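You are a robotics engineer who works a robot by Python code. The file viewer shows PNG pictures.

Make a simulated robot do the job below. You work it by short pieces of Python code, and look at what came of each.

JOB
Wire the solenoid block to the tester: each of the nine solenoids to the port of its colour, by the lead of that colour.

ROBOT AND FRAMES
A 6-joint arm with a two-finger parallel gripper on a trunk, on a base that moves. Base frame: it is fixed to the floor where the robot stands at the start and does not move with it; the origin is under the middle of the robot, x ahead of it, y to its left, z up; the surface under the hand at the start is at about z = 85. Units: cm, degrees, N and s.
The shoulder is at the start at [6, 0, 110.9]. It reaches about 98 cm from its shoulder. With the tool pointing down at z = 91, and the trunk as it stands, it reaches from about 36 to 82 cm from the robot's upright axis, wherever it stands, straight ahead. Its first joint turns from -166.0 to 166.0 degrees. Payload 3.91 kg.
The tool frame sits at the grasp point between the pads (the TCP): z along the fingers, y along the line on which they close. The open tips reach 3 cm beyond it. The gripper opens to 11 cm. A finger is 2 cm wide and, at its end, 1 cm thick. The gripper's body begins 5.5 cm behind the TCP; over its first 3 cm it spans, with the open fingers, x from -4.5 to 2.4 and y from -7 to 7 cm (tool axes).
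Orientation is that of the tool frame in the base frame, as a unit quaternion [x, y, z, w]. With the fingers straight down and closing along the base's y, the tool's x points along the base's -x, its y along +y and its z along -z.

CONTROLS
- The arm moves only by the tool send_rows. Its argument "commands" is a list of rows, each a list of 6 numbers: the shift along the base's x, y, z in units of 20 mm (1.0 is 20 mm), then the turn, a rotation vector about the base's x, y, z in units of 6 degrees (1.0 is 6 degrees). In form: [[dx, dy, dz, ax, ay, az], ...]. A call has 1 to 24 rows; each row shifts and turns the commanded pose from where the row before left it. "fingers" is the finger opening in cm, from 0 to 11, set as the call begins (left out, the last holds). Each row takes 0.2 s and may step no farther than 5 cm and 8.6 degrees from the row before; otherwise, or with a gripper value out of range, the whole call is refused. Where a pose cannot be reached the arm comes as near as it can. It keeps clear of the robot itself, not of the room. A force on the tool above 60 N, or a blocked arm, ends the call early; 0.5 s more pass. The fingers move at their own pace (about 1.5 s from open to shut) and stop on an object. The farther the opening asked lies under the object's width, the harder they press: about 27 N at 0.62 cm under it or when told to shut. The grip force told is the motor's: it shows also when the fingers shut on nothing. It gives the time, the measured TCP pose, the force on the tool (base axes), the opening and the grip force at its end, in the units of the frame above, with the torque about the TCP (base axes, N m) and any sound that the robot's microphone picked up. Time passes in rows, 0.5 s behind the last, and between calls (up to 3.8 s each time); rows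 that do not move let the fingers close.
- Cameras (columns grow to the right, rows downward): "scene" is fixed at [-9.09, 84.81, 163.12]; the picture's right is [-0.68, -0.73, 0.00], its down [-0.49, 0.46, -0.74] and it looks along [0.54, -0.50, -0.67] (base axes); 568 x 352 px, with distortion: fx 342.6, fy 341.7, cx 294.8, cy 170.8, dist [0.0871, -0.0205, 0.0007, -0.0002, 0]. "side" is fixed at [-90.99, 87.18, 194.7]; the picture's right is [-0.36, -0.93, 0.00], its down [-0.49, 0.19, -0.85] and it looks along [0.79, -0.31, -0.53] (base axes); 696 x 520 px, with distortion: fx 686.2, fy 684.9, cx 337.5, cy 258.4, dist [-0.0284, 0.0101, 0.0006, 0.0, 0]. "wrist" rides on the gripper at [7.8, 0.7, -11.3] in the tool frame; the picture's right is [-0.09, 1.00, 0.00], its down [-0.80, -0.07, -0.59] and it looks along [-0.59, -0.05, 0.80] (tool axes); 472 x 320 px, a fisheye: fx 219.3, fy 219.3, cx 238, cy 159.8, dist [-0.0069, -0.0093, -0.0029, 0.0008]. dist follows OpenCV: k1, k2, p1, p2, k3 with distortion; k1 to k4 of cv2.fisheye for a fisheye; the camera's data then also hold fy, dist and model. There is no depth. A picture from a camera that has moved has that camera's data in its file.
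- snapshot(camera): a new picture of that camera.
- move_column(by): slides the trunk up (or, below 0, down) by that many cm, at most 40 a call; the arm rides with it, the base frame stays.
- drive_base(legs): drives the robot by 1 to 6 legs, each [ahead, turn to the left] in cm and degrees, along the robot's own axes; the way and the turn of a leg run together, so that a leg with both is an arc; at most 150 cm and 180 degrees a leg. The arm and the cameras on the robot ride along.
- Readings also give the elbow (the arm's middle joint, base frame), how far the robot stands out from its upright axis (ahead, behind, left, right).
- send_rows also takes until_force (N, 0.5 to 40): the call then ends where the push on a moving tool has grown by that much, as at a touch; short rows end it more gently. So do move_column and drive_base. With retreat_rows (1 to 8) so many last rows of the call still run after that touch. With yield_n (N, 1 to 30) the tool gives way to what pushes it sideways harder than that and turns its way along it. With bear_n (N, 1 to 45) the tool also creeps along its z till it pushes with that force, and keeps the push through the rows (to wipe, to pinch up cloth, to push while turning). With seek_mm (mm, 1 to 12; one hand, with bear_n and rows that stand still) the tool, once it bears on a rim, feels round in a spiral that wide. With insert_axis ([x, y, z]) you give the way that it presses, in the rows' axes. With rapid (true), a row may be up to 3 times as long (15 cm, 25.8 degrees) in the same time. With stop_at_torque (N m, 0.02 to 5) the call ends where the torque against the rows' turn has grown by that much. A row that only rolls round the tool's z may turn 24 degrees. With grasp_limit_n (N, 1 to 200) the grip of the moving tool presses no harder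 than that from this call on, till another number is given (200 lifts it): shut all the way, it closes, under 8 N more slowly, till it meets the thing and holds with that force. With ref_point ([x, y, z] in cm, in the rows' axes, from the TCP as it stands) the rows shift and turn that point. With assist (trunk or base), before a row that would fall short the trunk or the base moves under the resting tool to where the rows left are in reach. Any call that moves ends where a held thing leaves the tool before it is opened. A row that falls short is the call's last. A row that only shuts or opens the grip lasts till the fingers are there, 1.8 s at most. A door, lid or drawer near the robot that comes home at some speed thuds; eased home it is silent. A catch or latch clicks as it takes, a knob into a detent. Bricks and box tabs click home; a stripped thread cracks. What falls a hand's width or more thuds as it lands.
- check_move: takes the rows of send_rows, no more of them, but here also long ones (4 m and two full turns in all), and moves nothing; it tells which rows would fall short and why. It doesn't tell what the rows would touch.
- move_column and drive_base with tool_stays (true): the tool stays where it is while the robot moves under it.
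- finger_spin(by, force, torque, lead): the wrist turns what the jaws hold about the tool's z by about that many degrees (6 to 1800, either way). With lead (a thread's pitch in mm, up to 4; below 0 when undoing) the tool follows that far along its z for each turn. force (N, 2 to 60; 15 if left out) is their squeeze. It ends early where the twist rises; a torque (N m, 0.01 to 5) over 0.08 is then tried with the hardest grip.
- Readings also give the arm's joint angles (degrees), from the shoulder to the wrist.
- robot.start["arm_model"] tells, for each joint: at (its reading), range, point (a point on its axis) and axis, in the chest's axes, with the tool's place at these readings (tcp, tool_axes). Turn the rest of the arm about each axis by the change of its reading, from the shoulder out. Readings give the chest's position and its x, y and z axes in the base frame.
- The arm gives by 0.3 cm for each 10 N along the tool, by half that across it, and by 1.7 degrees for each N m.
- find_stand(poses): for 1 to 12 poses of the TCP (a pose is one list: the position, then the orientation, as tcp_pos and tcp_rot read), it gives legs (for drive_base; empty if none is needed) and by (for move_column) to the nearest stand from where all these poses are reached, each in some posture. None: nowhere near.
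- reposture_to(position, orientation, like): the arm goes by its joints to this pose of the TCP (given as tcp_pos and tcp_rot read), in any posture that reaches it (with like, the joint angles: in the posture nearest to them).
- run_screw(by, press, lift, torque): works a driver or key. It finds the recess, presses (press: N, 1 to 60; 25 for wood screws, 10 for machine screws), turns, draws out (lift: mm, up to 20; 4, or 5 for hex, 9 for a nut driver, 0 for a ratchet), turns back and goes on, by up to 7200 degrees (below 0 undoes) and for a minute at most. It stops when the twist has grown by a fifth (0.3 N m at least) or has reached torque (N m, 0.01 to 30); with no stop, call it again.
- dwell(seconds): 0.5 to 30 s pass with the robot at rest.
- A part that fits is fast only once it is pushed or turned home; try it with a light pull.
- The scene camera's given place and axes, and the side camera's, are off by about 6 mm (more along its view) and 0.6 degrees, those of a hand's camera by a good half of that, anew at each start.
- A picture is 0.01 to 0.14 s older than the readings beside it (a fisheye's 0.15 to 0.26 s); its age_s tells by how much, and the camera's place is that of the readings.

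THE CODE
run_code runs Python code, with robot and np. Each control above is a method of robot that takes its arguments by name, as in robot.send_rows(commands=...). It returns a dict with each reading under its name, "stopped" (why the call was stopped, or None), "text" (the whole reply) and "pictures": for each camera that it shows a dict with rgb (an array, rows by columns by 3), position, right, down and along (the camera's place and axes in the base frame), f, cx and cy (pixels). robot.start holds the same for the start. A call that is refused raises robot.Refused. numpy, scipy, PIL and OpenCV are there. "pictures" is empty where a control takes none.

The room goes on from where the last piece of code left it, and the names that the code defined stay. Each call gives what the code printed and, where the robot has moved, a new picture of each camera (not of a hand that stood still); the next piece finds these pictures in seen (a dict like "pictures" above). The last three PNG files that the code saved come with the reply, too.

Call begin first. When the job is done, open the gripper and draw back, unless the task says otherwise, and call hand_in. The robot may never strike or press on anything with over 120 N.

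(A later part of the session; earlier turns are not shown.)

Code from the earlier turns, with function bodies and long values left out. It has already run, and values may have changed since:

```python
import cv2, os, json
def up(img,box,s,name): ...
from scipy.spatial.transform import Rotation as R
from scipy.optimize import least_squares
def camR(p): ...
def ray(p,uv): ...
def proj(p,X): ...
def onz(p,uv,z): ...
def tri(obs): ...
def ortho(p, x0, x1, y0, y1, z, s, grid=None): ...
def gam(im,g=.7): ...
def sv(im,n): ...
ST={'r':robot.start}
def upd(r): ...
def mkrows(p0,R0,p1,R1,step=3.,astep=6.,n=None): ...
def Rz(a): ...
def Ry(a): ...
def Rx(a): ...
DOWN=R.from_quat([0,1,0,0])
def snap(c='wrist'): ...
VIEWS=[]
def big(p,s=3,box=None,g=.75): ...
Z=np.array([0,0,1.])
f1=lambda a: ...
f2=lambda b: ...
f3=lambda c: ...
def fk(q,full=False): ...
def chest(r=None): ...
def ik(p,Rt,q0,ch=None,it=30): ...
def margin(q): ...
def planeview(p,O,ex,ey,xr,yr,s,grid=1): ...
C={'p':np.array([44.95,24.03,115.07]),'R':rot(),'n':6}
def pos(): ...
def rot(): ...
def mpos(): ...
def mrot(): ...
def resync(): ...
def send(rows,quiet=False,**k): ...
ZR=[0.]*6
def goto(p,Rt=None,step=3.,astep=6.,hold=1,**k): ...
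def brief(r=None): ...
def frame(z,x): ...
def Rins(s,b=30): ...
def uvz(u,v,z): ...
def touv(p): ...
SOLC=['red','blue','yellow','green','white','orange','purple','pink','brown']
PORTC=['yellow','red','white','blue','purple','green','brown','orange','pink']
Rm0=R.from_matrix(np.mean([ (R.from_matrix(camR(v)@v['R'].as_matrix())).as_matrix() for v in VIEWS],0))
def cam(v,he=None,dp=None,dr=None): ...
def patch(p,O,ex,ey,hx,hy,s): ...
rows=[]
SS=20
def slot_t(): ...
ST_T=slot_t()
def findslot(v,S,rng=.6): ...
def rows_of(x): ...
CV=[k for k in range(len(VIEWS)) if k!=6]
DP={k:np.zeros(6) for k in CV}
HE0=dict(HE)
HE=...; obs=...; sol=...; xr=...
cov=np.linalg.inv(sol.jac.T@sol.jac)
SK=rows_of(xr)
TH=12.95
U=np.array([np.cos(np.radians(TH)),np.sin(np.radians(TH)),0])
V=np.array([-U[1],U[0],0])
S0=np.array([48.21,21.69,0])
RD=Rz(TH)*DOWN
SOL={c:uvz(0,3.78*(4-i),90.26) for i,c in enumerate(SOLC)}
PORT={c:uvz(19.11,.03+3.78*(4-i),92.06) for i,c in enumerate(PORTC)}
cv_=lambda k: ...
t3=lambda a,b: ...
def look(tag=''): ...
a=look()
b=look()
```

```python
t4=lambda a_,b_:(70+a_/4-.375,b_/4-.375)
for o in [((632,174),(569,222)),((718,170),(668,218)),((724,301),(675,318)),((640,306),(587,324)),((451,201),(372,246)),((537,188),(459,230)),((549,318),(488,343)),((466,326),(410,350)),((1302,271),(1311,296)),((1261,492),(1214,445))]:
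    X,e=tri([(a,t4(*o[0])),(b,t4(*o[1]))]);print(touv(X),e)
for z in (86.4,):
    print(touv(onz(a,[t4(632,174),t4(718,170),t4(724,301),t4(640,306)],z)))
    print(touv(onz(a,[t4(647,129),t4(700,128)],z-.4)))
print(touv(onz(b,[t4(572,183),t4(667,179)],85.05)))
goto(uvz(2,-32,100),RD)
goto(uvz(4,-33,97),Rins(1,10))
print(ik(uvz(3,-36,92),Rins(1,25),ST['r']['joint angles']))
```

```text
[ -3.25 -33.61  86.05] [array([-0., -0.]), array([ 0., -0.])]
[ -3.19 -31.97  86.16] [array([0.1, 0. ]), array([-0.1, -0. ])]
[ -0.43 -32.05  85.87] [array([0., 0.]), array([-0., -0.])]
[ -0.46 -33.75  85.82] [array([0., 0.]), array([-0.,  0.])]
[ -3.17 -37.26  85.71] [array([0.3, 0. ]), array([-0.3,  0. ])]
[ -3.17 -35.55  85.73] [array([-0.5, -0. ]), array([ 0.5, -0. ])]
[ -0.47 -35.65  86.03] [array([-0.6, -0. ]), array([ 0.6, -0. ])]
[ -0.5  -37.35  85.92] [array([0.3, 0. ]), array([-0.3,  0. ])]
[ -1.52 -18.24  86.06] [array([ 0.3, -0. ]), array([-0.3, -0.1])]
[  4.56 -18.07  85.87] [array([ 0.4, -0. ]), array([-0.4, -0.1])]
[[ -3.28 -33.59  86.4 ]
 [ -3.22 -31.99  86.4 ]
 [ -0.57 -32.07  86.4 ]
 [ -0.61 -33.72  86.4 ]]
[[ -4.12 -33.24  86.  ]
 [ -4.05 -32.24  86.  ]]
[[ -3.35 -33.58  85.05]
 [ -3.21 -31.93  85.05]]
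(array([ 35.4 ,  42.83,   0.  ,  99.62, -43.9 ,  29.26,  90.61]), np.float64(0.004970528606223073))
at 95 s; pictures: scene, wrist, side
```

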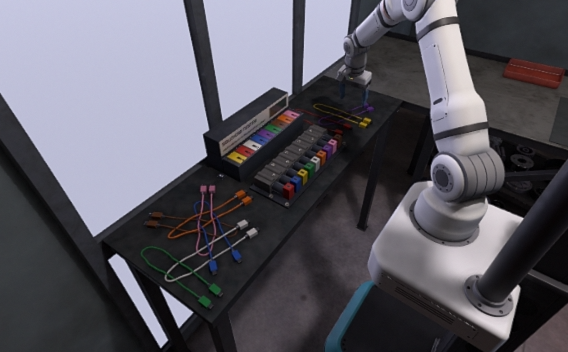

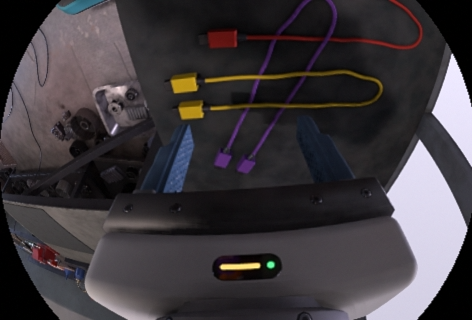

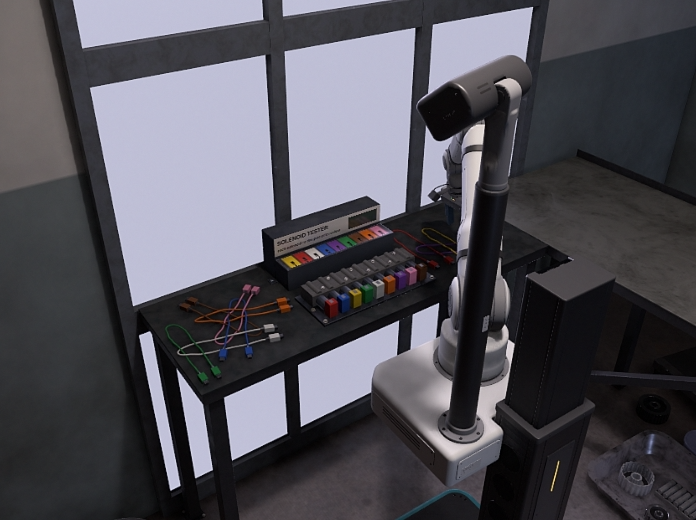

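```python
goto(uvz(-1,-38.5,92),Rins(1,25),fingers=11);c_=look();brief()
sv(big(c_,6,(140,0,340,130)),'a.png')
goto(uvz(0,-38,100));goto(uvz(-4,-26,96),RD,fingers=1.5);goto(uvz(-4,-26,89))
pc=pos()
r=goto(uvz(-4,-26,87.6),step=.1,until_force=2,hold=0);brief()
r=upd(robot.dwell(seconds=.6));brief()
goto(uvz(-4,-26,97));brief()
```

```text
t 96.6 pos [56.09, -16.06, 92.09] F [-0.2, -0.5, -1.3] w 10.96 gf 0.0 J [40.2, 41.6, 0.0, 102.2, -45.2, 26.4, 87.8] stop None
STOP: stopped in row 12: the force on the tool changed by as much as was asked; the commanded pose now lies on the row's line, as far along as the tool got
t 105.2 pos [50.27, -4.58, 87.96] F [-0.6, 0.2, 0.8] w 1.53 gf 0.1 J [38.9, 39.7, 0.0, 112.1, -0.4, 28.2, -40.1] stop stopped in row 12: the force on the tool changed by as much as was asked; the commanded pose now lies on the row's line, as far along as the tool got
   > stopped in row 12: the force on the tool changed by as much as was asked; the commanded pose now lies on the row's line, as far along as the tool got
t 105.8 pos [50.27, -4.58, 87.97] F [-0.5, -0.5, 0.4] w 1.53 gf 0.1 J [38.9, 39.7, 0.0, 112.1, -0.4, 28.2, -40.1] stop None
   > mean force: [0.01, -0.49, 0.46]
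t 107.2 pos [50.19, -4.49, 96.95] F [-0.4, 0.4, -0.7] w 1.53 gf 0.1 J [39.0, 29.5, 0.0, 111.5, -0.3, 38.9, -40.2] stop None
at 107 s; pictures: scene, wrist, side, a.png
```

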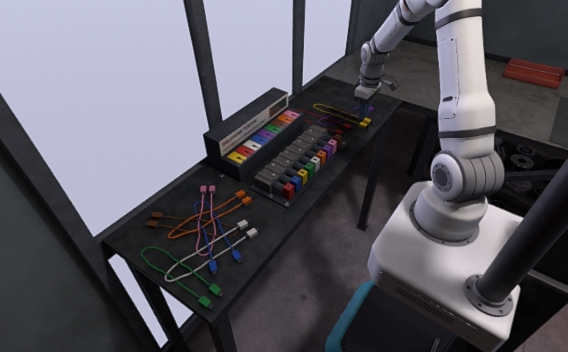

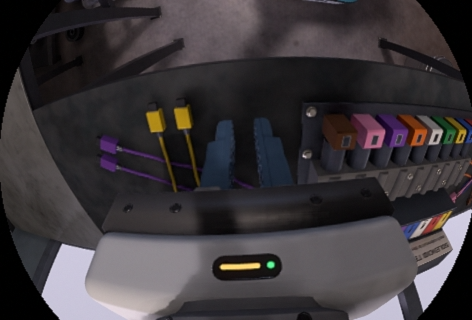

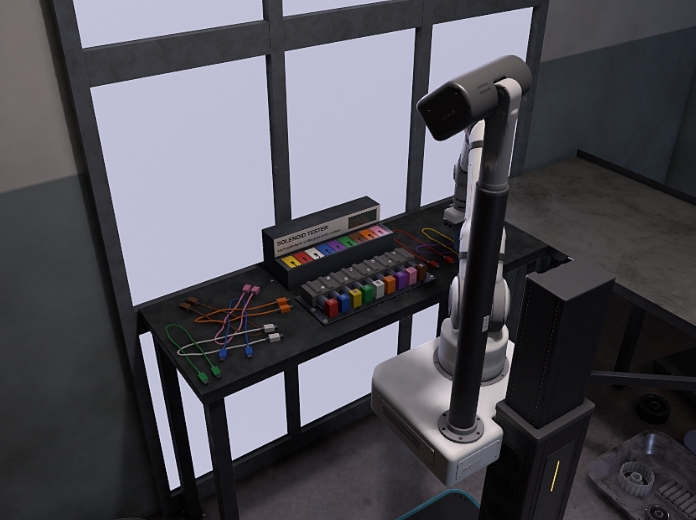

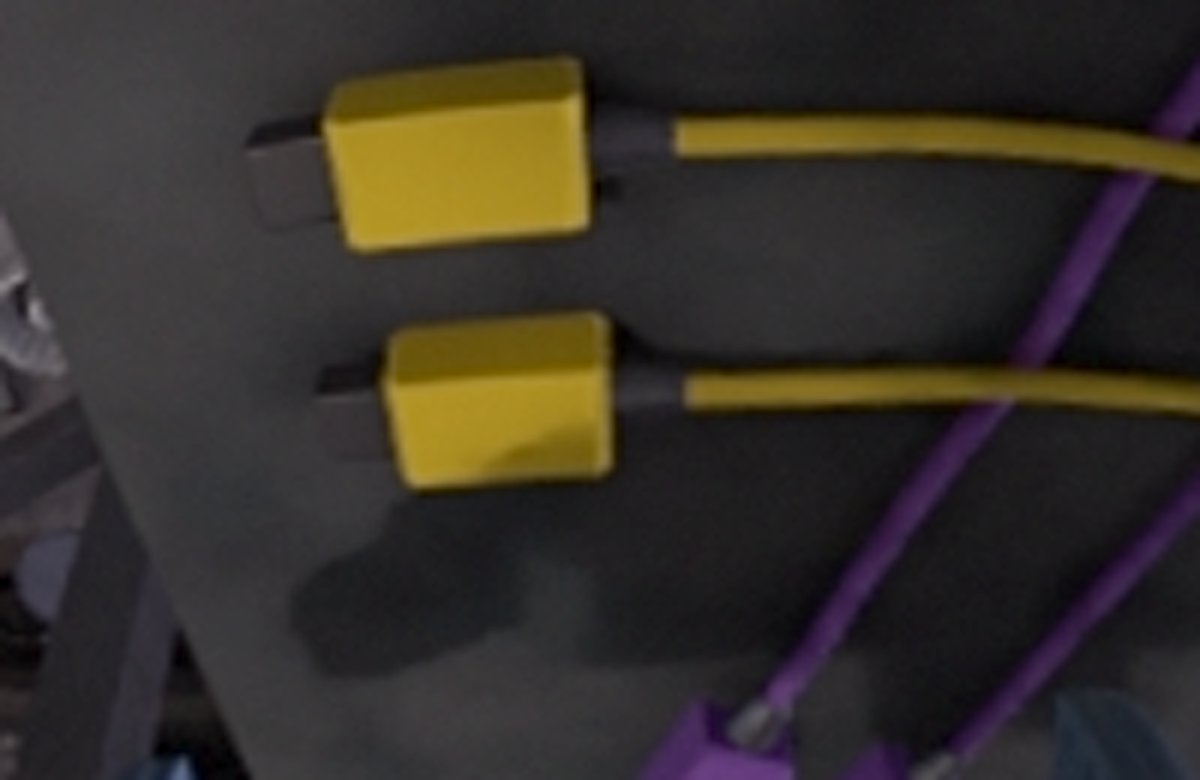

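```python
TZ=85.0
PD=np.array([2.7,1.7,1.2]);TG=np.array([.9,1.05,.5])
SG=np.array([[i,j,k] for i in(-1,1) for j in(-1,1) for k in(-1,1)])*.5
def hull(uv): return uv[cv2.convexHull(uv.astype(np.float32),returnPoints=False,clockwise=False).ravel()]
def sdist(H,P):
    e=np.roll(H,-1,0)-H;L=np.linalg.norm(e,axis=1);ok=L>1e-6;H=H[ok];e=e[ok]/L[ok,None];n=np.c_[e[:,1],-e[:,0]]
    if ((H.mean(0)-H)*n).sum()>0:n=-n
    return (P@n.T-(H*n).sum(1)).max(1)
def box(c,Rp,d,off=(0,0,0)): return c+Rp.apply(SG*d+np.array(off))
def fingerboxes(v):
    out=[]
    for s in(-1,1):
        out.append(box(v['tcp'],v['R'],np.array([2.1,1.0,3.]),(0,s*(v['w']/2+.5),1.5)))
        out.append(box(v['tcp'],v['R'],np.array([2.1,1.5,5.5]),(0,s*(v['w']/2+.75),-2.7)))
    return out
def member(px,ref):
    px=px.astype(float);ref=np.array(ref,float)
    cr=ref/ref.sum()-1/3
    if np.linalg.norm(cr)<.045:
        ch=px/(px.sum(1,keepdims=True)+1)-1/3
        return np.clip((px.mean(1)/ref.mean()-.42)/.25,0,1)*np.clip(2-np.linalg.norm(ch-cr,axis=1)/.04,0,1)
    ch=(px+4)/(px.sum(1,keepdims=True)+12)-1/3;t=ch@cr/(cr@cr);o=np.linalg.norm(ch-t[:,None]*cr,axis=1)/np.linalg.norm(cr)
    return np.clip((t-.3)/.55,0,1)*np.clip(2-o/.3,0,1)
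def fitplug(views,c,Rp,free='xyY',dims=None,ref=None,mask=True,prior=None):
    # free: x y z world shifts; Y yaw about world z; a,b,c body rotations (roll,pitch,yaw); L,W,T sizes
    c=np.array(c,float);d0=PD.copy() if dims is None else np.array(dims,float)
    def un(x):
        q=dict(zip(free,x));g=lambda k:q.get(k,0.)
        return c+[g('x'),g('y'),g('z')+(g('T')/2 if 'z' not in free else 0)],R.from_rotvec([0,0,g('Y')])*Rp*R.from_rotvec([g('a'),g('b'),g('c')]),d0+[g('L'),g('W'),g('T')]
    x=np.zeros(len(free))
    for sig,mg in((1.5,7),(.8,4),(.5,3)):
        cc,RR,d=un(x);dat=[]
        for v in views:
            H=hull(proj(v,box(cc,RR,d)));lo=np.maximum(H.min(0)-mg-1,0).astype(int);hi=np.minimum(H.max(0)+mg+2,v['rgb'].shape[1::-1]).astype(int)
            X,Y=np.meshgrid(np.arange(lo[0],hi[0]),np.arange(lo[1],hi[1]));Pp=np.c_[X.ravel(),Y.ravel()].astype(float)
            if len(Pp)<10: continue
            sdv=sdist(H,Pp);k=sdv<mg
            ax=RR.apply([1,0,0]);front=(v['position']-cc)@ax
            if front>d[0]/2: k&=sdist(hull(proj(v,box(cc,RR,TG,(d[0]/2+TG[0]/2,0,0)))),Pp)>.8
            if front<-d[0]/2: k&=sdist(hull(proj(v,box(cc,RR,np.array([2,.7,.7]),(-d[0]/2-1,0,0)))),Pp)>.8
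            else: k&=(sdist(hull(proj(v,box(cc,RR,np.array([2,.7,.7]),(-d[0]/2-1.6,0,0)))),Pp)>0)|(sdv<1.5)
            if mask and 'tcp' in v:
                for fb in fingerboxes(v): k&=sdist(hull(proj(v,fb)),Pp)>.5
            px=v['rgb'][Y.ravel(),X.ravel()]
            rf=ref if ref is not None else np.median(px[k&(sdv<max(-2,sdv.min()/2))],0)
            dat.append((v,Pp[k],member(px[k],rf)))
        def res(x):
            cc,RR,d=un(x);B=box(cc,RR,d)
            o=[1/(1+np.exp(np.clip(sdist(hull(proj(v,B)),Pp)/sig,-30,30)))-m for v,Pp,m in dat]
            if prior is not None:o.append(x/np.array(prior)*.3)
            return np.concatenate(o)
        s=least_squares(res,x,loss='soft_l1',f_scale=.3,diff_step=None,max_nfev=30);x=s.x
    return (*un(x),np.sqrt(np.mean(s.fun**2)))
def drawplug(v,c,Rp,d=None,s=8,h=30,g=.7):
    d=PD if d is None else d;m=proj(v,c)[0];x0,y0=int(m[0]-h),int(m[1]-h)
    im=np.pad(v['rgb'],((200,200),(200,200),(0,0)))[y0+200:y0+200+2*h,x0+200:x0+200+2*h]
    im=gam(cv2.resize(im,None,fx=s,fy=s,interpolation=cv2.INTER_CUBIC),g).copy()
    for B,col in((box(c,Rp,d),(0,255,255)),(box(c,Rp,TG,(d[0]/2+TG[0]/2,0,0)),(255,255,255))):
        q=((proj(v,B)-[x0,y0]+.5)*s-.5)
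        for i in range(8):
            for j in(1,2,4):
                if not i&j: cv2.line(im,tuple(map(int,q[i].round())),tuple(map(int,q[i+j].round())),col,1,cv2.LINE_AA)
    return im
def yawof(Rp): a_=Rp.apply([1,0,0]);return (np.degrees(np.arctan2(a_[1],a_[0]))-TH+180)%360-180
ims=[]
for vv in(-32.85,-36.4):
    c,Rp,d,e=fitplug([a,b,c_],uvz(-1.9,vv,TZ+.6),Rz(TH+180),'xyYLWT');print(touv(c),yawof(Rp),d,e)
    for v in(a,b,c_):
        c1,R1,d1,e=fitplug([v],c,Rp,'xyYLWT',d);print('   ',touv(c1),yawof(R1),d1,e)
    ims.append(np.hstack([drawplug(v,c1 if v is c_ else c,Rp,d,6,36) for v in(a,b,c_)]))
sv(np.vstack(ims),'a.png')
```

```text
[ -1.97 -32.86  85.55] 178.3170697524203 [2.66 1.81 1.11] 0.19480537929284372
    [ -2.2  -32.84  87.05] 177.4859293630659 [1.84 1.57 4.09] 0.13916256798103036
    [ -2.03 -32.83  85.66] 178.70230204055292 [2.06 1.81 1.33] 0.14388262417962788
    [ -1.98 -32.81  85.68] 178.361077667463 [2.66 1.61 1.35] 0.11940142682965448
[ -1.98 -36.41  85.61] 177.92423352462674 [2.68 1.74 1.22] 0.180062354508612
    [ -1.81 -36.45  85.58] 177.8249345974466 [2.55 1.72 1.16] 0.09653075018850675
    [ -2.05 -36.35  85.63] 179.63795128009372 [2.3  1.77 1.26] 0.11711556254371872
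    [ -2.02 -36.48  85.54] 178.4609751717494 [2.77 1.92 1.08] 0.12706420452996664
at 107 s; pictures: a.png
```

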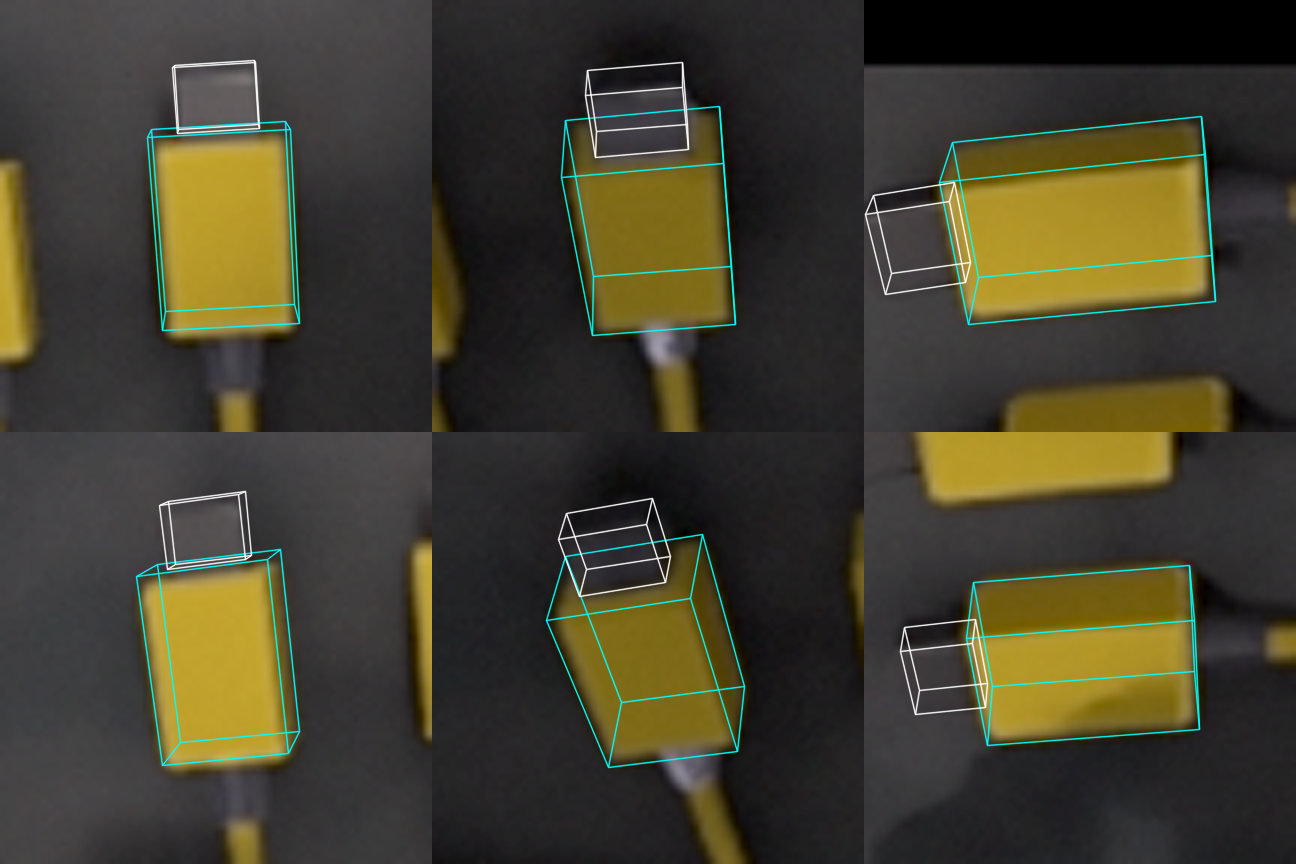

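```python
PD=np.array([2.66,1.72,1.18])
goto(uvz(0,-24,108));goto(uvz(26,-10,106));goto(uvz(26,-10,103))
r=goto(uvz(26,-10,100.5),step=.1,until_force=2.5,hold=0,quiet=True);print(r['tcp_pos'],r['wrist_force'],bool(r['stopped']))
goto(uvz(26,-10,106),fingers=8)
goto(uvz(14,-36,104),RD);p=look()
def orthob(p,u0,u1,v0,v1,z,s,grid=5):
    us=u1-(np.arange(int((u1-u0)*s))+.5)/s; vs=v1-(np.arange(int((v1-v0)*s))+.5)/s
    X,Y=np.meshgrid(us,vs,indexing='ij')
    uv=proj(p,S0+X.reshape(-1,1)*U+Y.reshape(-1,1)*V+z*Z).astype(np.float32).reshape(*X.shape,2)
    im=gam(cv2.remap(p['rgb'],uv[...,0],uv[...,1],cv2.INTER_CUBIC),.7);ov=im.copy()
    for x in np.arange(np.ceil(u0/grid)*grid,u1,grid):
        r=int(round((u1-x)*s-.5));cv2.line(ov,(0,r),(im.shape[1],r),(0,255,255),1)
        for o in(im,ov):cv2.putText(o,'%g'%x,(2,r-2),0,.42,(0,255,255),1)
    for y in np.arange(np.ceil(v0/grid)*grid,v1,grid):
        c=int(round((v1-y)*s-.5));cv2.line(ov,(c,0),(c,im.shape[0]),(0,255,255),1)
        for o in(im,ov):cv2.putText(o,'%g'%y,(c+2,12),0,.42,(0,255,255),1)
    return cv2.addWeighted(im,.82,ov,.18,0)
sv(orthob(p,-12,32,-60,-14,85.6,16),'a.png')
```

```text
[75.86, 17.93, 101.47] [-0.4, 0.6, 0.5] True
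at 120 s; pictures: scene, wrist, side, a.png
```

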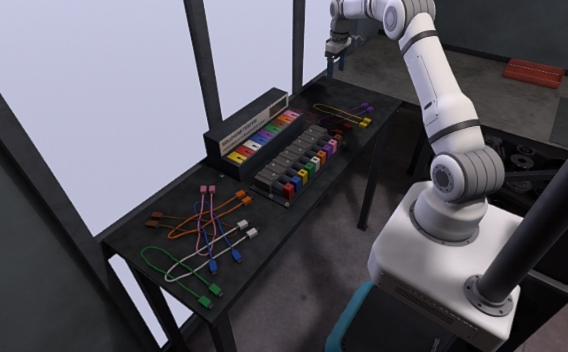

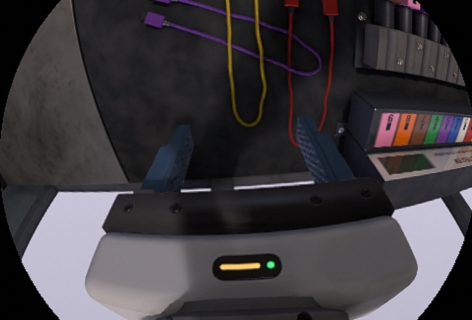

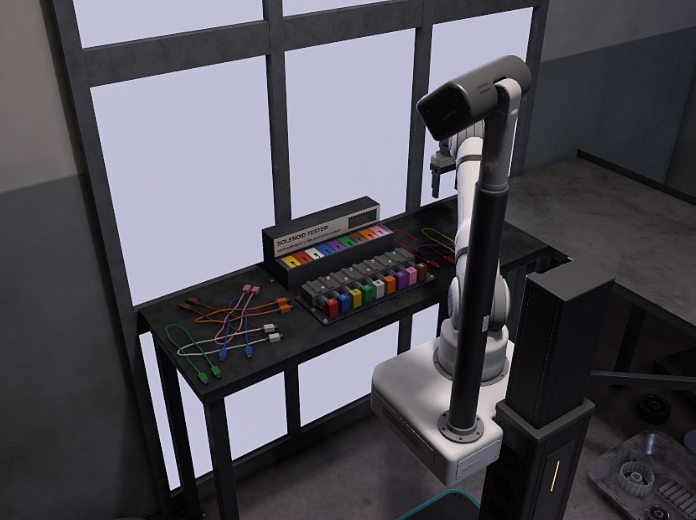

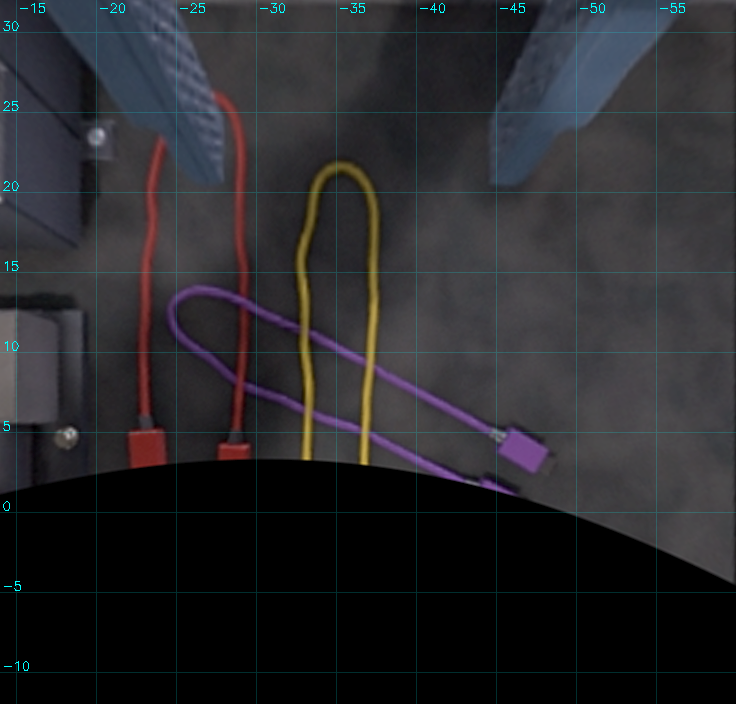

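```python
def dirv(psi): a_=np.radians(psi);return np.cos(a_)*U+np.sin(a_)*V
def Rh(psi,al):
    a_=dirv(psi);t=np.radians(al);return frame(-np.cos(t)*Z+np.sin(t)*a_,np.sin(t)*Z+np.cos(t)*a_)
def gridbox(lo,hi,s=1.):
    g=[np.linspace(l,h,max(2,int((h-l)/s)+2)) for l,h in zip(lo,hi)];G=np.array(np.meshgrid(*g)).reshape(3,-1).T
    return G[np.any((G==lo)|(G==hi),1)]
def cyl(r,z0,z1): return np.array([[r*np.cos(t),r*np.sin(t),z] for t in np.linspace(0,6.28,16) for z in np.linspace(z0,z1,6)])
HP={'body':gridbox([-2.3,-6.8,-10.5],[2.3,6.8,-5.5]),'bump':gridbox([-4.5,-2.5,-10],[-2.3,2.5,-5.6]),'cam':gridbox([7,-1,-14.7],[10.2,2.4,-11]),'wrist':np.vstack([cyl(3.8,-17,-10.5),cyl(4.8,-24.5,-17)])}
def handpts(w):
    d=dict(HP);d['fing']=np.vstack([gridbox([-1.05,w/2,0],[1.05,w/2+1,3],.7),gridbox([-1.05,w/2,-5.5],[1.05,w/2+1.5,0],.7)]);d['fing']=np.vstack([d['fing'],d['fing']*[1,-1,1]]);return d
OBS={'bench':([-9.5,-60,80],[34,58,85]),'block':([-1.3,-17.3,85],[12.5,17.3,90.3]),'plate':([-3,-19.5,85],[13,19.5,85.9]),'deck':([16.4,-18.6,85],[23.3,18.6,92.06]),'wall':([23.3,-18.6,85],[29.8,18.6,98.5]),'window':([34,-150,0],[60,150,250]),'side':([-80,-150,60],[34,-60,86])}
def boxd(P,lo,hi):
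    q=np.maximum(np.array(lo)-P,P-np.array(hi));return np.linalg.norm(np.maximum(q,0),axis=1)+np.minimum(q.max(1),0)
def clear(p,Rt,w,q=None):
    out={};hp={k:touv(p+Rt.apply(x)) for k,x in handpts(w).items()}
    if q is not None:
        c,A=chest();pts=fk(q,True)[2];e,wr=c+A@pts[3],c+A@pts[5];fa=touv(np.linspace(e,wr,12))
    for n,(lo,hi) in OBS.items():
        for k,P_ in hp.items(): out[(k,n)]=boxd(P_,lo,hi).min()
        if q is not None: out[('arm',n)]=boxd(fa,lo,hi).min()-5.5
    return out
def curpa():
    M=rot().as_matrix();y=M[:,1];a_=np.cross(Z,y)
    psi=np.degrees(np.arctan2(a_@V,a_@U));al=np.degrees(np.arctan2(M[:,2]@a_/np.linalg.norm(a_),-M[2,2]))
    ref=C.get('psi',180);psi=ref+(psi-ref+180)%360-180
    return psi,al
def plan(wps,step=2.5,astep=5.,w=None,start=None,q0=None,verbose=True):
    # wps: (u,v,z,psi,al) of the TCP
    cur=np.r_[touv(pos()),curpa()] if start is None else np.array(start,float);ps=[]
    for wp in wps:
        wp=np.array([c_ if x is None else x for x,c_ in zip(wp,cur)],float);d=wp-cur
        n=max(1,int(np.ceil(max(np.linalg.norm(d[:3])/step,np.hypot(d[3],d[4])/astep))))
        ps+=[cur+d*(i+1)/n for i in range(n)];cur=wp
    q=np.array(ST['r']['joint angles'] if q0 is None else q0,float);w=ST['r']['width'] if w is None else w
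    wm=1e9;we=0;wj=0;wc={};w6=1e9
    for s_ in ps:
        q1,e=ik(uvz(*s_[:3]),Rh(*s_[3:]),q);wj=max(wj,np.abs(q1-q).max());q=q1;wm=min(wm,margin(q));we=max(we,e);w6=min(w6,abs(q[5]))
        for k,x in clear(uvz(*s_[:3]),Rh(*s_[3:]),w,q).items(): wc[k]=min(wc.get(k,1e9),x)
    near={'%s-%s'%k:round(float(x),1) for k,x in wc.items() if x<1.5}
    ok=wm>1 and we<.05 and min(wc.values())>0
    if verbose or not ok: print('plan ok' if ok else 'PLAN BAD','n',len(ps),'margin %.0f err %.2f jump %.0f minJ6 %.0f'%(wm,we,wj,w6),'q',q.round(0),near)
    return ps,ok,q
def go(*wps,step=2.5,astep=5.,hold=1,force=False,verbose=False,**k):
    ps,ok,q=plan(wps,step,astep,w=k.get('fingers'),verbose=verbose)
    if not(ok or force): raise RuntimeError('bad plan')
    rows=[];p,Rr=pos(),rot()
    for s_ in ps:
        p1,R1=uvz(*s_[:3]),Rh(*s_[3:]);rows+=mkrows(p,Rr,p1,R1,4.8,8.4);p,Rr=p1,R1
    C['psi']=ps[-1][3]
    r=send(rows+[ZR]*hold,**k)
    if r['stopped'] and 'until_force' not in k: raise RuntimeError(r['stopped'])
    return r
def graspwp(c,psi,al=60,back=.5,h=.15,up=0,ret=0):
    a_=dirv(psi);Rt=Rh(psi,al);t=np.radians(al)
    low=np.r_[c[:2],TZ+h+up]+a_*(1.3-back-2.1*np.cos(t))
    return np.r_[touv(low-Rt.apply([-1.05,0,3+ret])),psi,al]
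print(curpa())
cA=uvz(3.8,-46.7,TZ+.58)
g=graspwp(cA,243,up=4);print(g)
go((8,-42,102,243,30),g,fingers=5,verbose=True);brief()
p=look();c,Rp,d,e=fitplug([p],cA,Rz(TH+243));print(touv(c),yawof(Rp),e)
sv(np.hstack([big(p,3,(110,0,370,160)),drawplug(p,c,Rp)]),'a.png')
```

```text
(np.float64(180.04938135055255), np.float64(-0.11390911229471543))
[  4.85 -44.63  91.56 243.    60.  ]
plan ok n 20 margin 37 err 0.00 jump 7 minJ6 59 q [ 31.  61.   0.  77. -72.  65. -48.] {}
t 124.2 pos [62.76, -20.64, 91.6] F [0.6, -0.4, 0.0] w 5.06 gf 0.2 J [31.4, 61.1, 0.0, 77.1, -72.7, 64.6, -47.3] stop None
[  3.98 -46.47  85.58] -122.98577319148762 0.18139081735694437
at 124 s; pictures: scene, wrist, side, a.png
```

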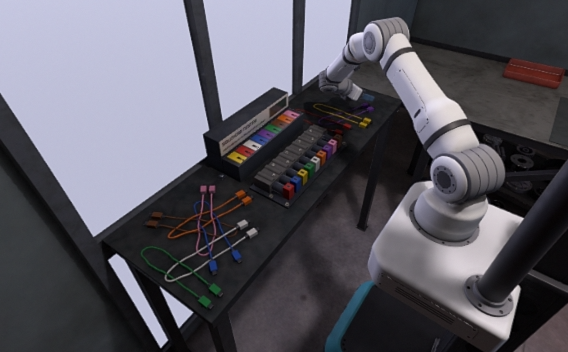

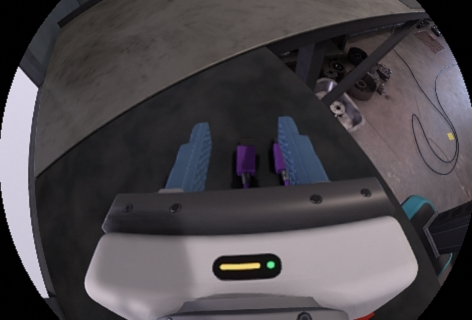

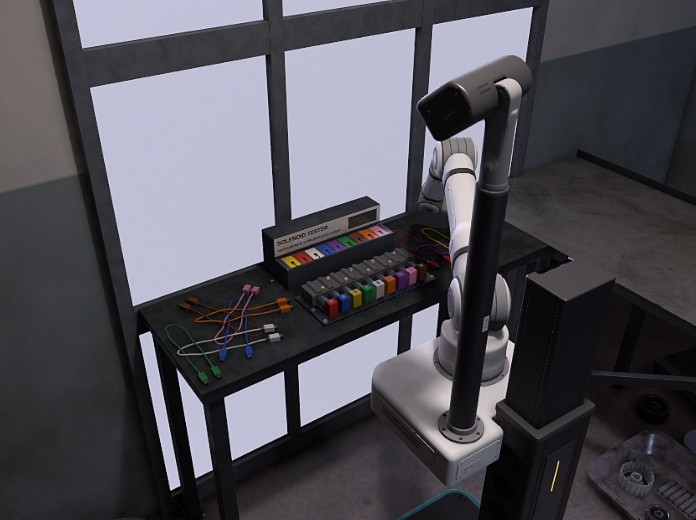

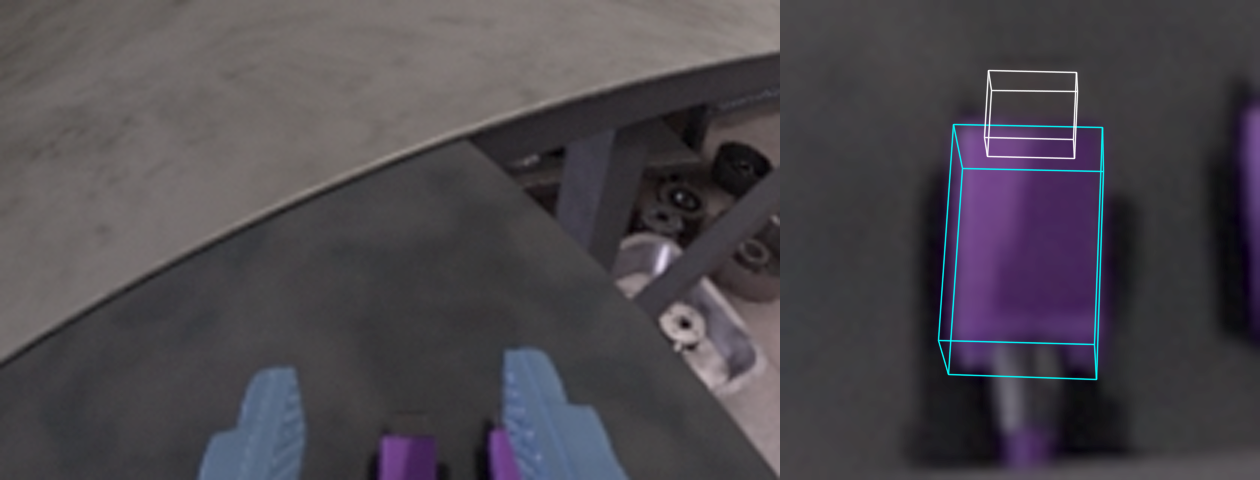

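```python
cA=c;psi=241
go(graspwp(cA,psi,up=2.5),fingers=2.7,hold=3)
r=go(graspwp(cA,psi),step=.4,until_force=4);brief()
p1=look()
r=send([ZR]*2,fingers=0);brief()
p2=look()
def inhand(c,Rp): return rot().inv().apply(c-pos()),rot().inv()*Rp
def nominal(al=60,back=.5,h=.15,th=1.16):
    wp=graspwp(uvz(0,0,0),0,al,back,h);Rt=Rh(0,al)
    return Rt.inv().apply(uvz(0,0,TZ+th/2)-uvz(*wp[:3])),Rt.inv()*Rz(TH)
G=nominal()
def held(G=None):
    G=G or globals()['G'];return pos()+rot().apply(G[0]),rot()*G[1]
go(graspwp(cA,psi,up=5),step=1);brief()
p3=look()
sv(np.hstack([drawplug(p,p['tcp']+p['R'].apply(G[0]),p['R']*G[1]) for p in(p1,p2,p3)]),'a.png')
```

```text
t 126.8 pos [63.11, -20.44, 87.65] F [-0.2, -0.2, -0.3] w 2.65 gf 0.1 J [31.0, 66.6, 0.0, 72.5, -71.6, 65.8, -45.8] stop None
t 127.8 pos [63.13, -20.43, 87.64] F [0.0, -0.4, 1.0] w 1.52 gf 26.9 J [31.0, 66.7, 0.0, 72.5, -71.6, 65.8, -45.8] stop None
   > mean force: [0.06, 0.23, 0.37]
t 129.4 pos [63.15, -20.6, 92.58] F [0.5, 0.1, -1.2] w 1.52 gf 27.4 J [31.0, 61.1, 0.0, 75.1, -70.4, 66.8, -48.9] stop None
at 129 s; pictures: scene, wrist, side, a.png
```

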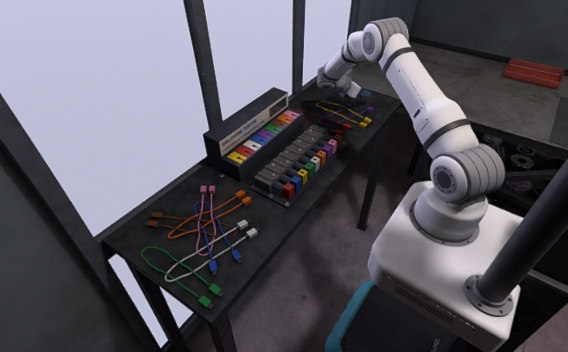

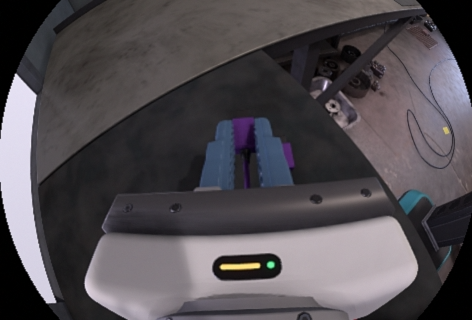

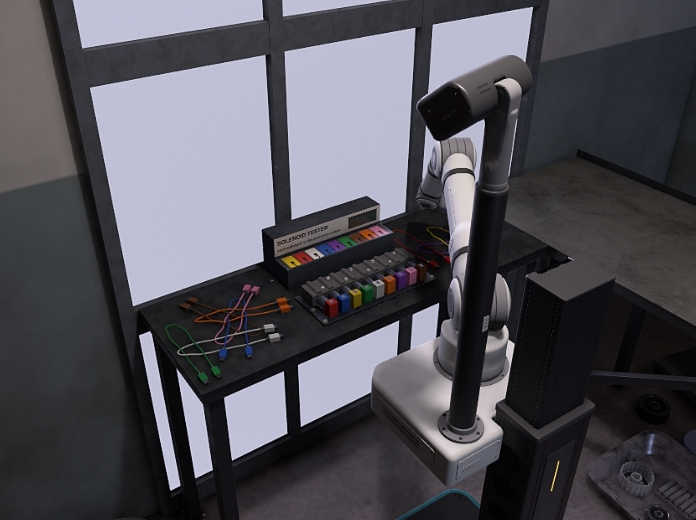

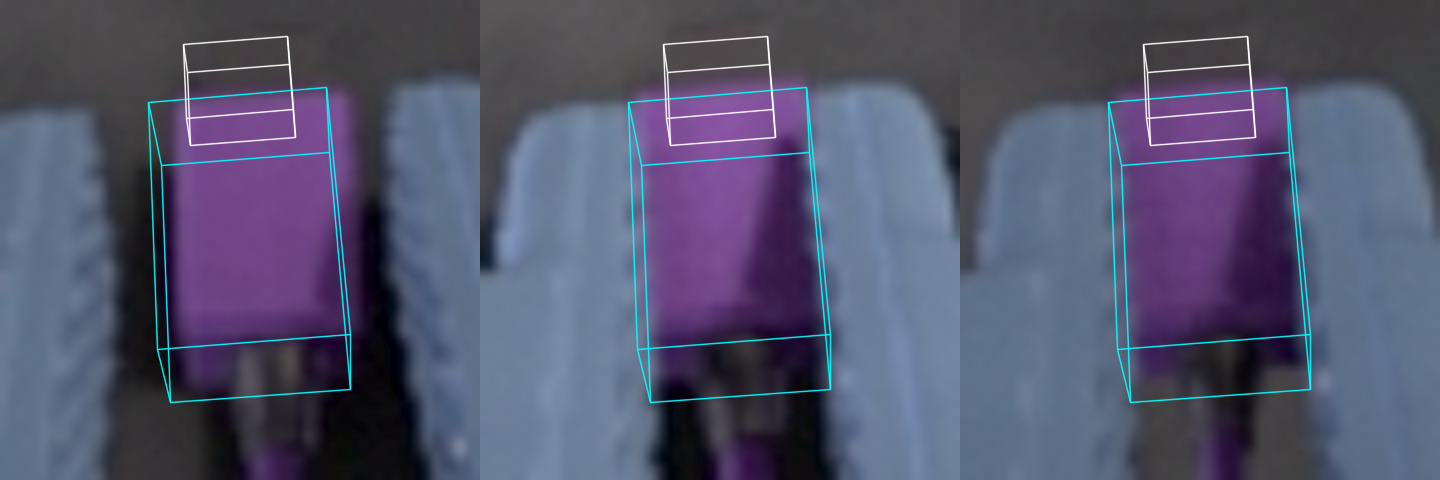

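```python
def ext(box1=(120,70,400,320),box2=(140,150,520,400),name='a.png'):
    s=snap('scene');t=snap('side');A_=big(s,3,box1,.7);B_=big(t,3,box2,.7)
    h=max(len(A_),len(B_));pad=lambda I:np.pad(I,((0,h-len(I)),(0,0),(0,0)))
    sv(np.hstack([pad(A_),pad(B_)]),name)
go((8,-40,100,235,30),(10,-32,104,180,0),(12,-24,105,120,-20),step=1.5,astep=4,verbose=True);brief()
ext((260,40,410,180),(350,150,520,290))
```

```text
plan ok n 40 margin 43 err 0.00 jump 7 minJ6 38 q [ 24.  30.   0.  96. -18.  38.  48.] {}
t 138.3 pos [65.38, 1.03, 104.94] F [-0.3, 0.4, -0.3] w 1.52 gf 27.1 J [24.1, 30.4, 0.0, 96.6, -18.3, 37.7, 47.8] stop None
at 138 s; pictures: scene, wrist, side, a.png
```

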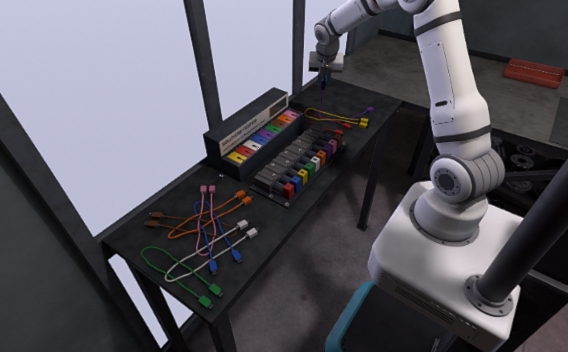

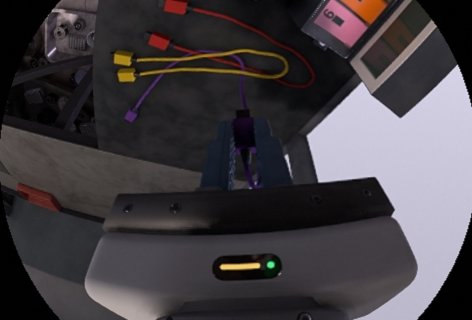

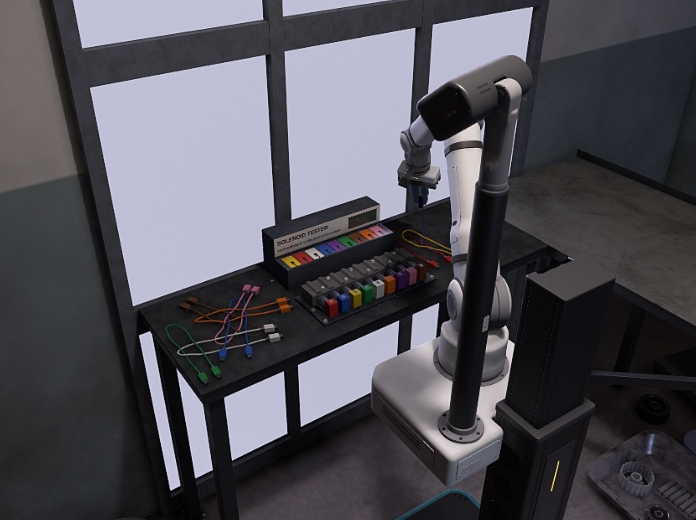

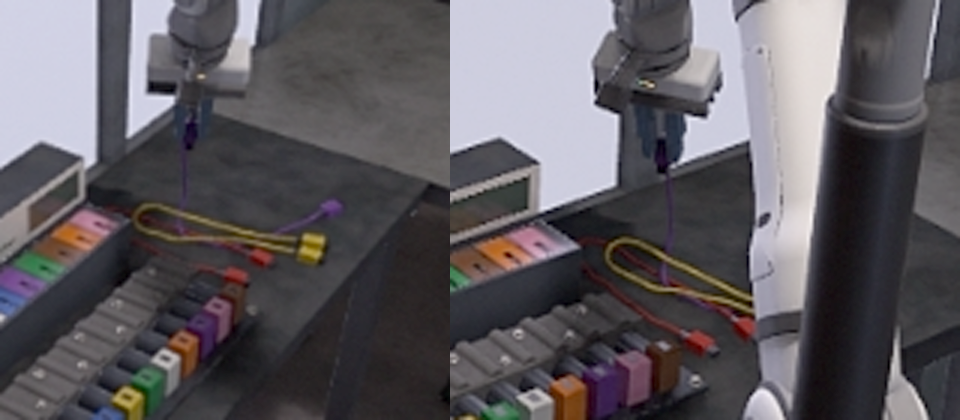

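```python
PD=np.array([2.6,1.66,1.16])
def inswp(S,psi,gap,G_=None):
    # gap: height of the tongue's tip over the socket's face
    G_=G_ or G;ax=G_[1].apply([1,0,0]);al=np.degrees(np.arctan2(ax[0],ax[2]));al=-al
    Rt=Rh(psi,al);tip=G_[0]+ax*(1.3+.9)
    return np.r_[touv(S+gap*Z-Rt.apply(tip)),psi,al]
S=PORT['purple'];print(inswp(S,90,1))
w_=inswp(S,90,4)
go((16,-12,103,90,-30),w_,step=1.5,astep=4,verbose=True)
go(inswp(S,90,1),step=1,verbose=True);brief()
def drawsock(im,v,S,c,s=8,h=30,hd=(.55,.33)):
    m=proj(v,c)[0];x0,y0=int(m[0]-h),int(m[1]-h)
    q=(proj(v,[S+i*hd[0]*U+j*hd[1]*V for i,j in((-1,-1),(-1,1),(1,1),(1,-1))])-[x0,y0]+.5)*s-.5
    cv2.polylines(im,[q.round().astype(np.int32)],True,(0,255,0),1,cv2.LINE_AA);return im
def showheld(v,S=None,s=8,h=36):
    c,Rp=v['tcp']+v['R'].apply(G[0]),v['R']*G[1];im=drawplug(v,c,Rp,s=s,h=h)
    return im if S is None else drawsock(im,v,S,c,s,h)
def rawheld(v,s=8,h=36):
    m=proj(v,v['tcp']+v['R'].apply(G[0]))[0];x0,y0=int(m[0]-h),int(m[1]-h);return big(v,s,(x0,y0,x0+2*h,y0+2*h),.7)
p=look();sv(np.hstack([showheld(p,S),rawheld(p)]),'b.png')
ext((230,60,390,180),(290,150,500,290))
```

```text
[ 19.11   2.01  97.58  90.   -30.  ]
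plan ok n 19 margin 50 err 0.00 jump 8 minJ6 38 q [ -7.  42.   0.  86. -35.  61. 116.] {}
plan ok n 4 margin 54 err 0.01 jump 1 minJ6 58 q [ -7.  44.   0.  87. -36.  58. 118.] {}
t 143.6 pos [66.37, 27.92, 97.63] F [0.1, 0.2, -0.6] w 1.52 gf 26.8 J [-7.3, 44.1, 0.0, 87.2, -36.1, 57.7, 118.1] stop None
at 144 s; pictures: scene, wrist, side, b.png, a.png
```

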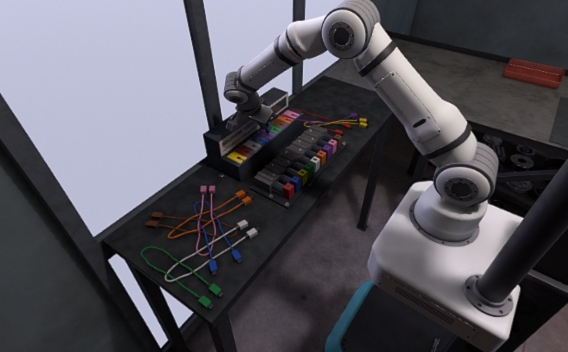

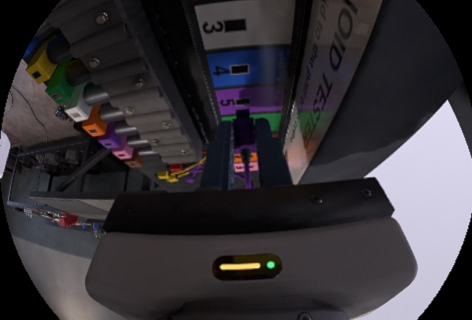

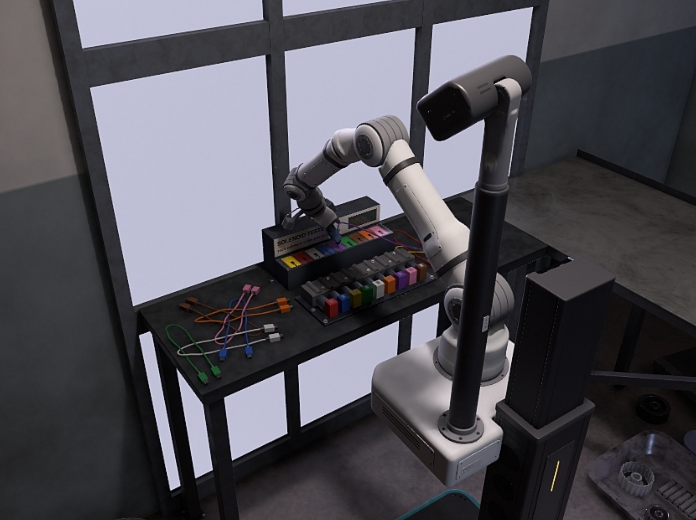

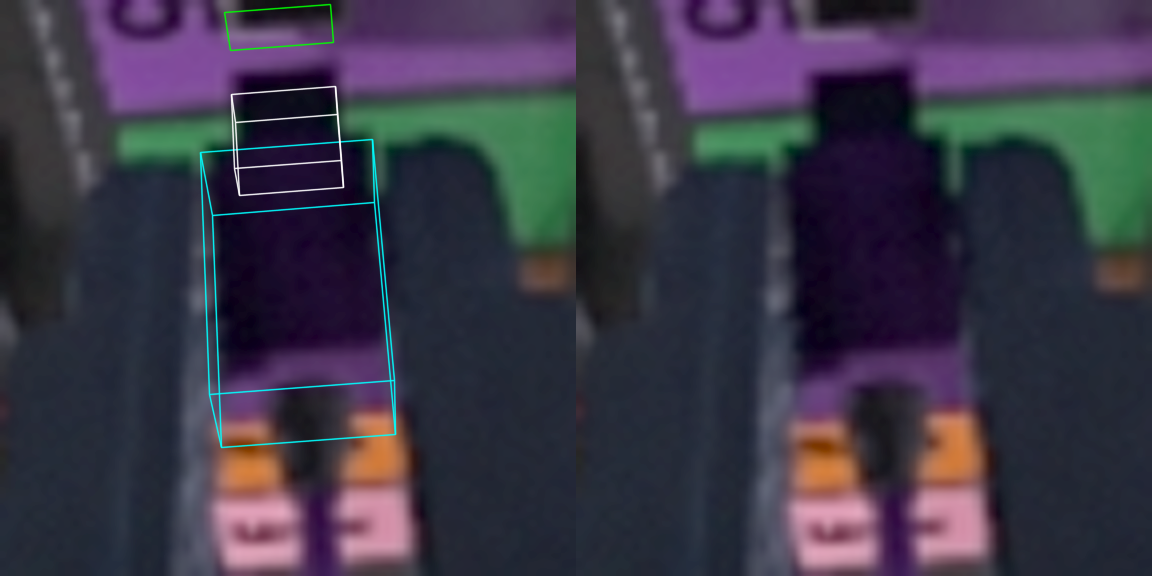

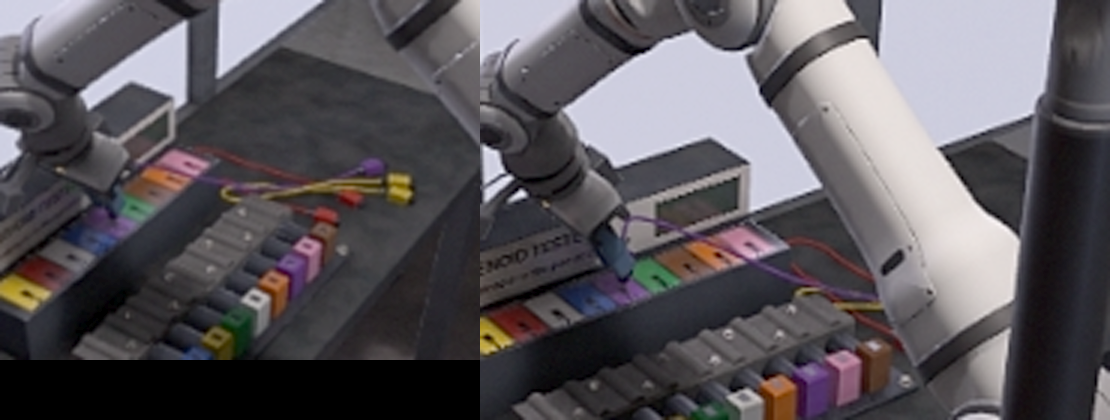

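```python
def tipgap(S,meas=False):
    p,Rt=(mpos(),mrot()) if meas else (pos(),rot());t=p+Rt.apply(G[0]+G[1].apply([2.2,0,0]));d=t-S;return np.array([d@U,d@V,d[2]])
r=goto(pos()-2.1*Z,step=.1,until_force=5,hold=0,quiet=True);brief();print(tipgap(S))
p=look();sv(np.hstack([showheld(p,S),rawheld(p)]),'b.png')
```

```text
t 147.0 pos [66.45, 27.85, 96.57] F [3.3, -1.7, 0.5] w 1.52 gf 26.7 J [-7.4, 45.1, 0.0, 87.5, -36.9, 56.7, 119.3] stop stopped in row 15: the force on the tool changed by as much as was asked; the commanded pose now lies on the row's line, as far along as the tool got
   > stopped in row 15: the force on the tool changed by as much as was asked; the commanded pose now lies on the row's line, as far along as the tool got
[ 0.08 -0.11 -0.01]
at 147 s; pictures: scene, wrist, side, b.png
```

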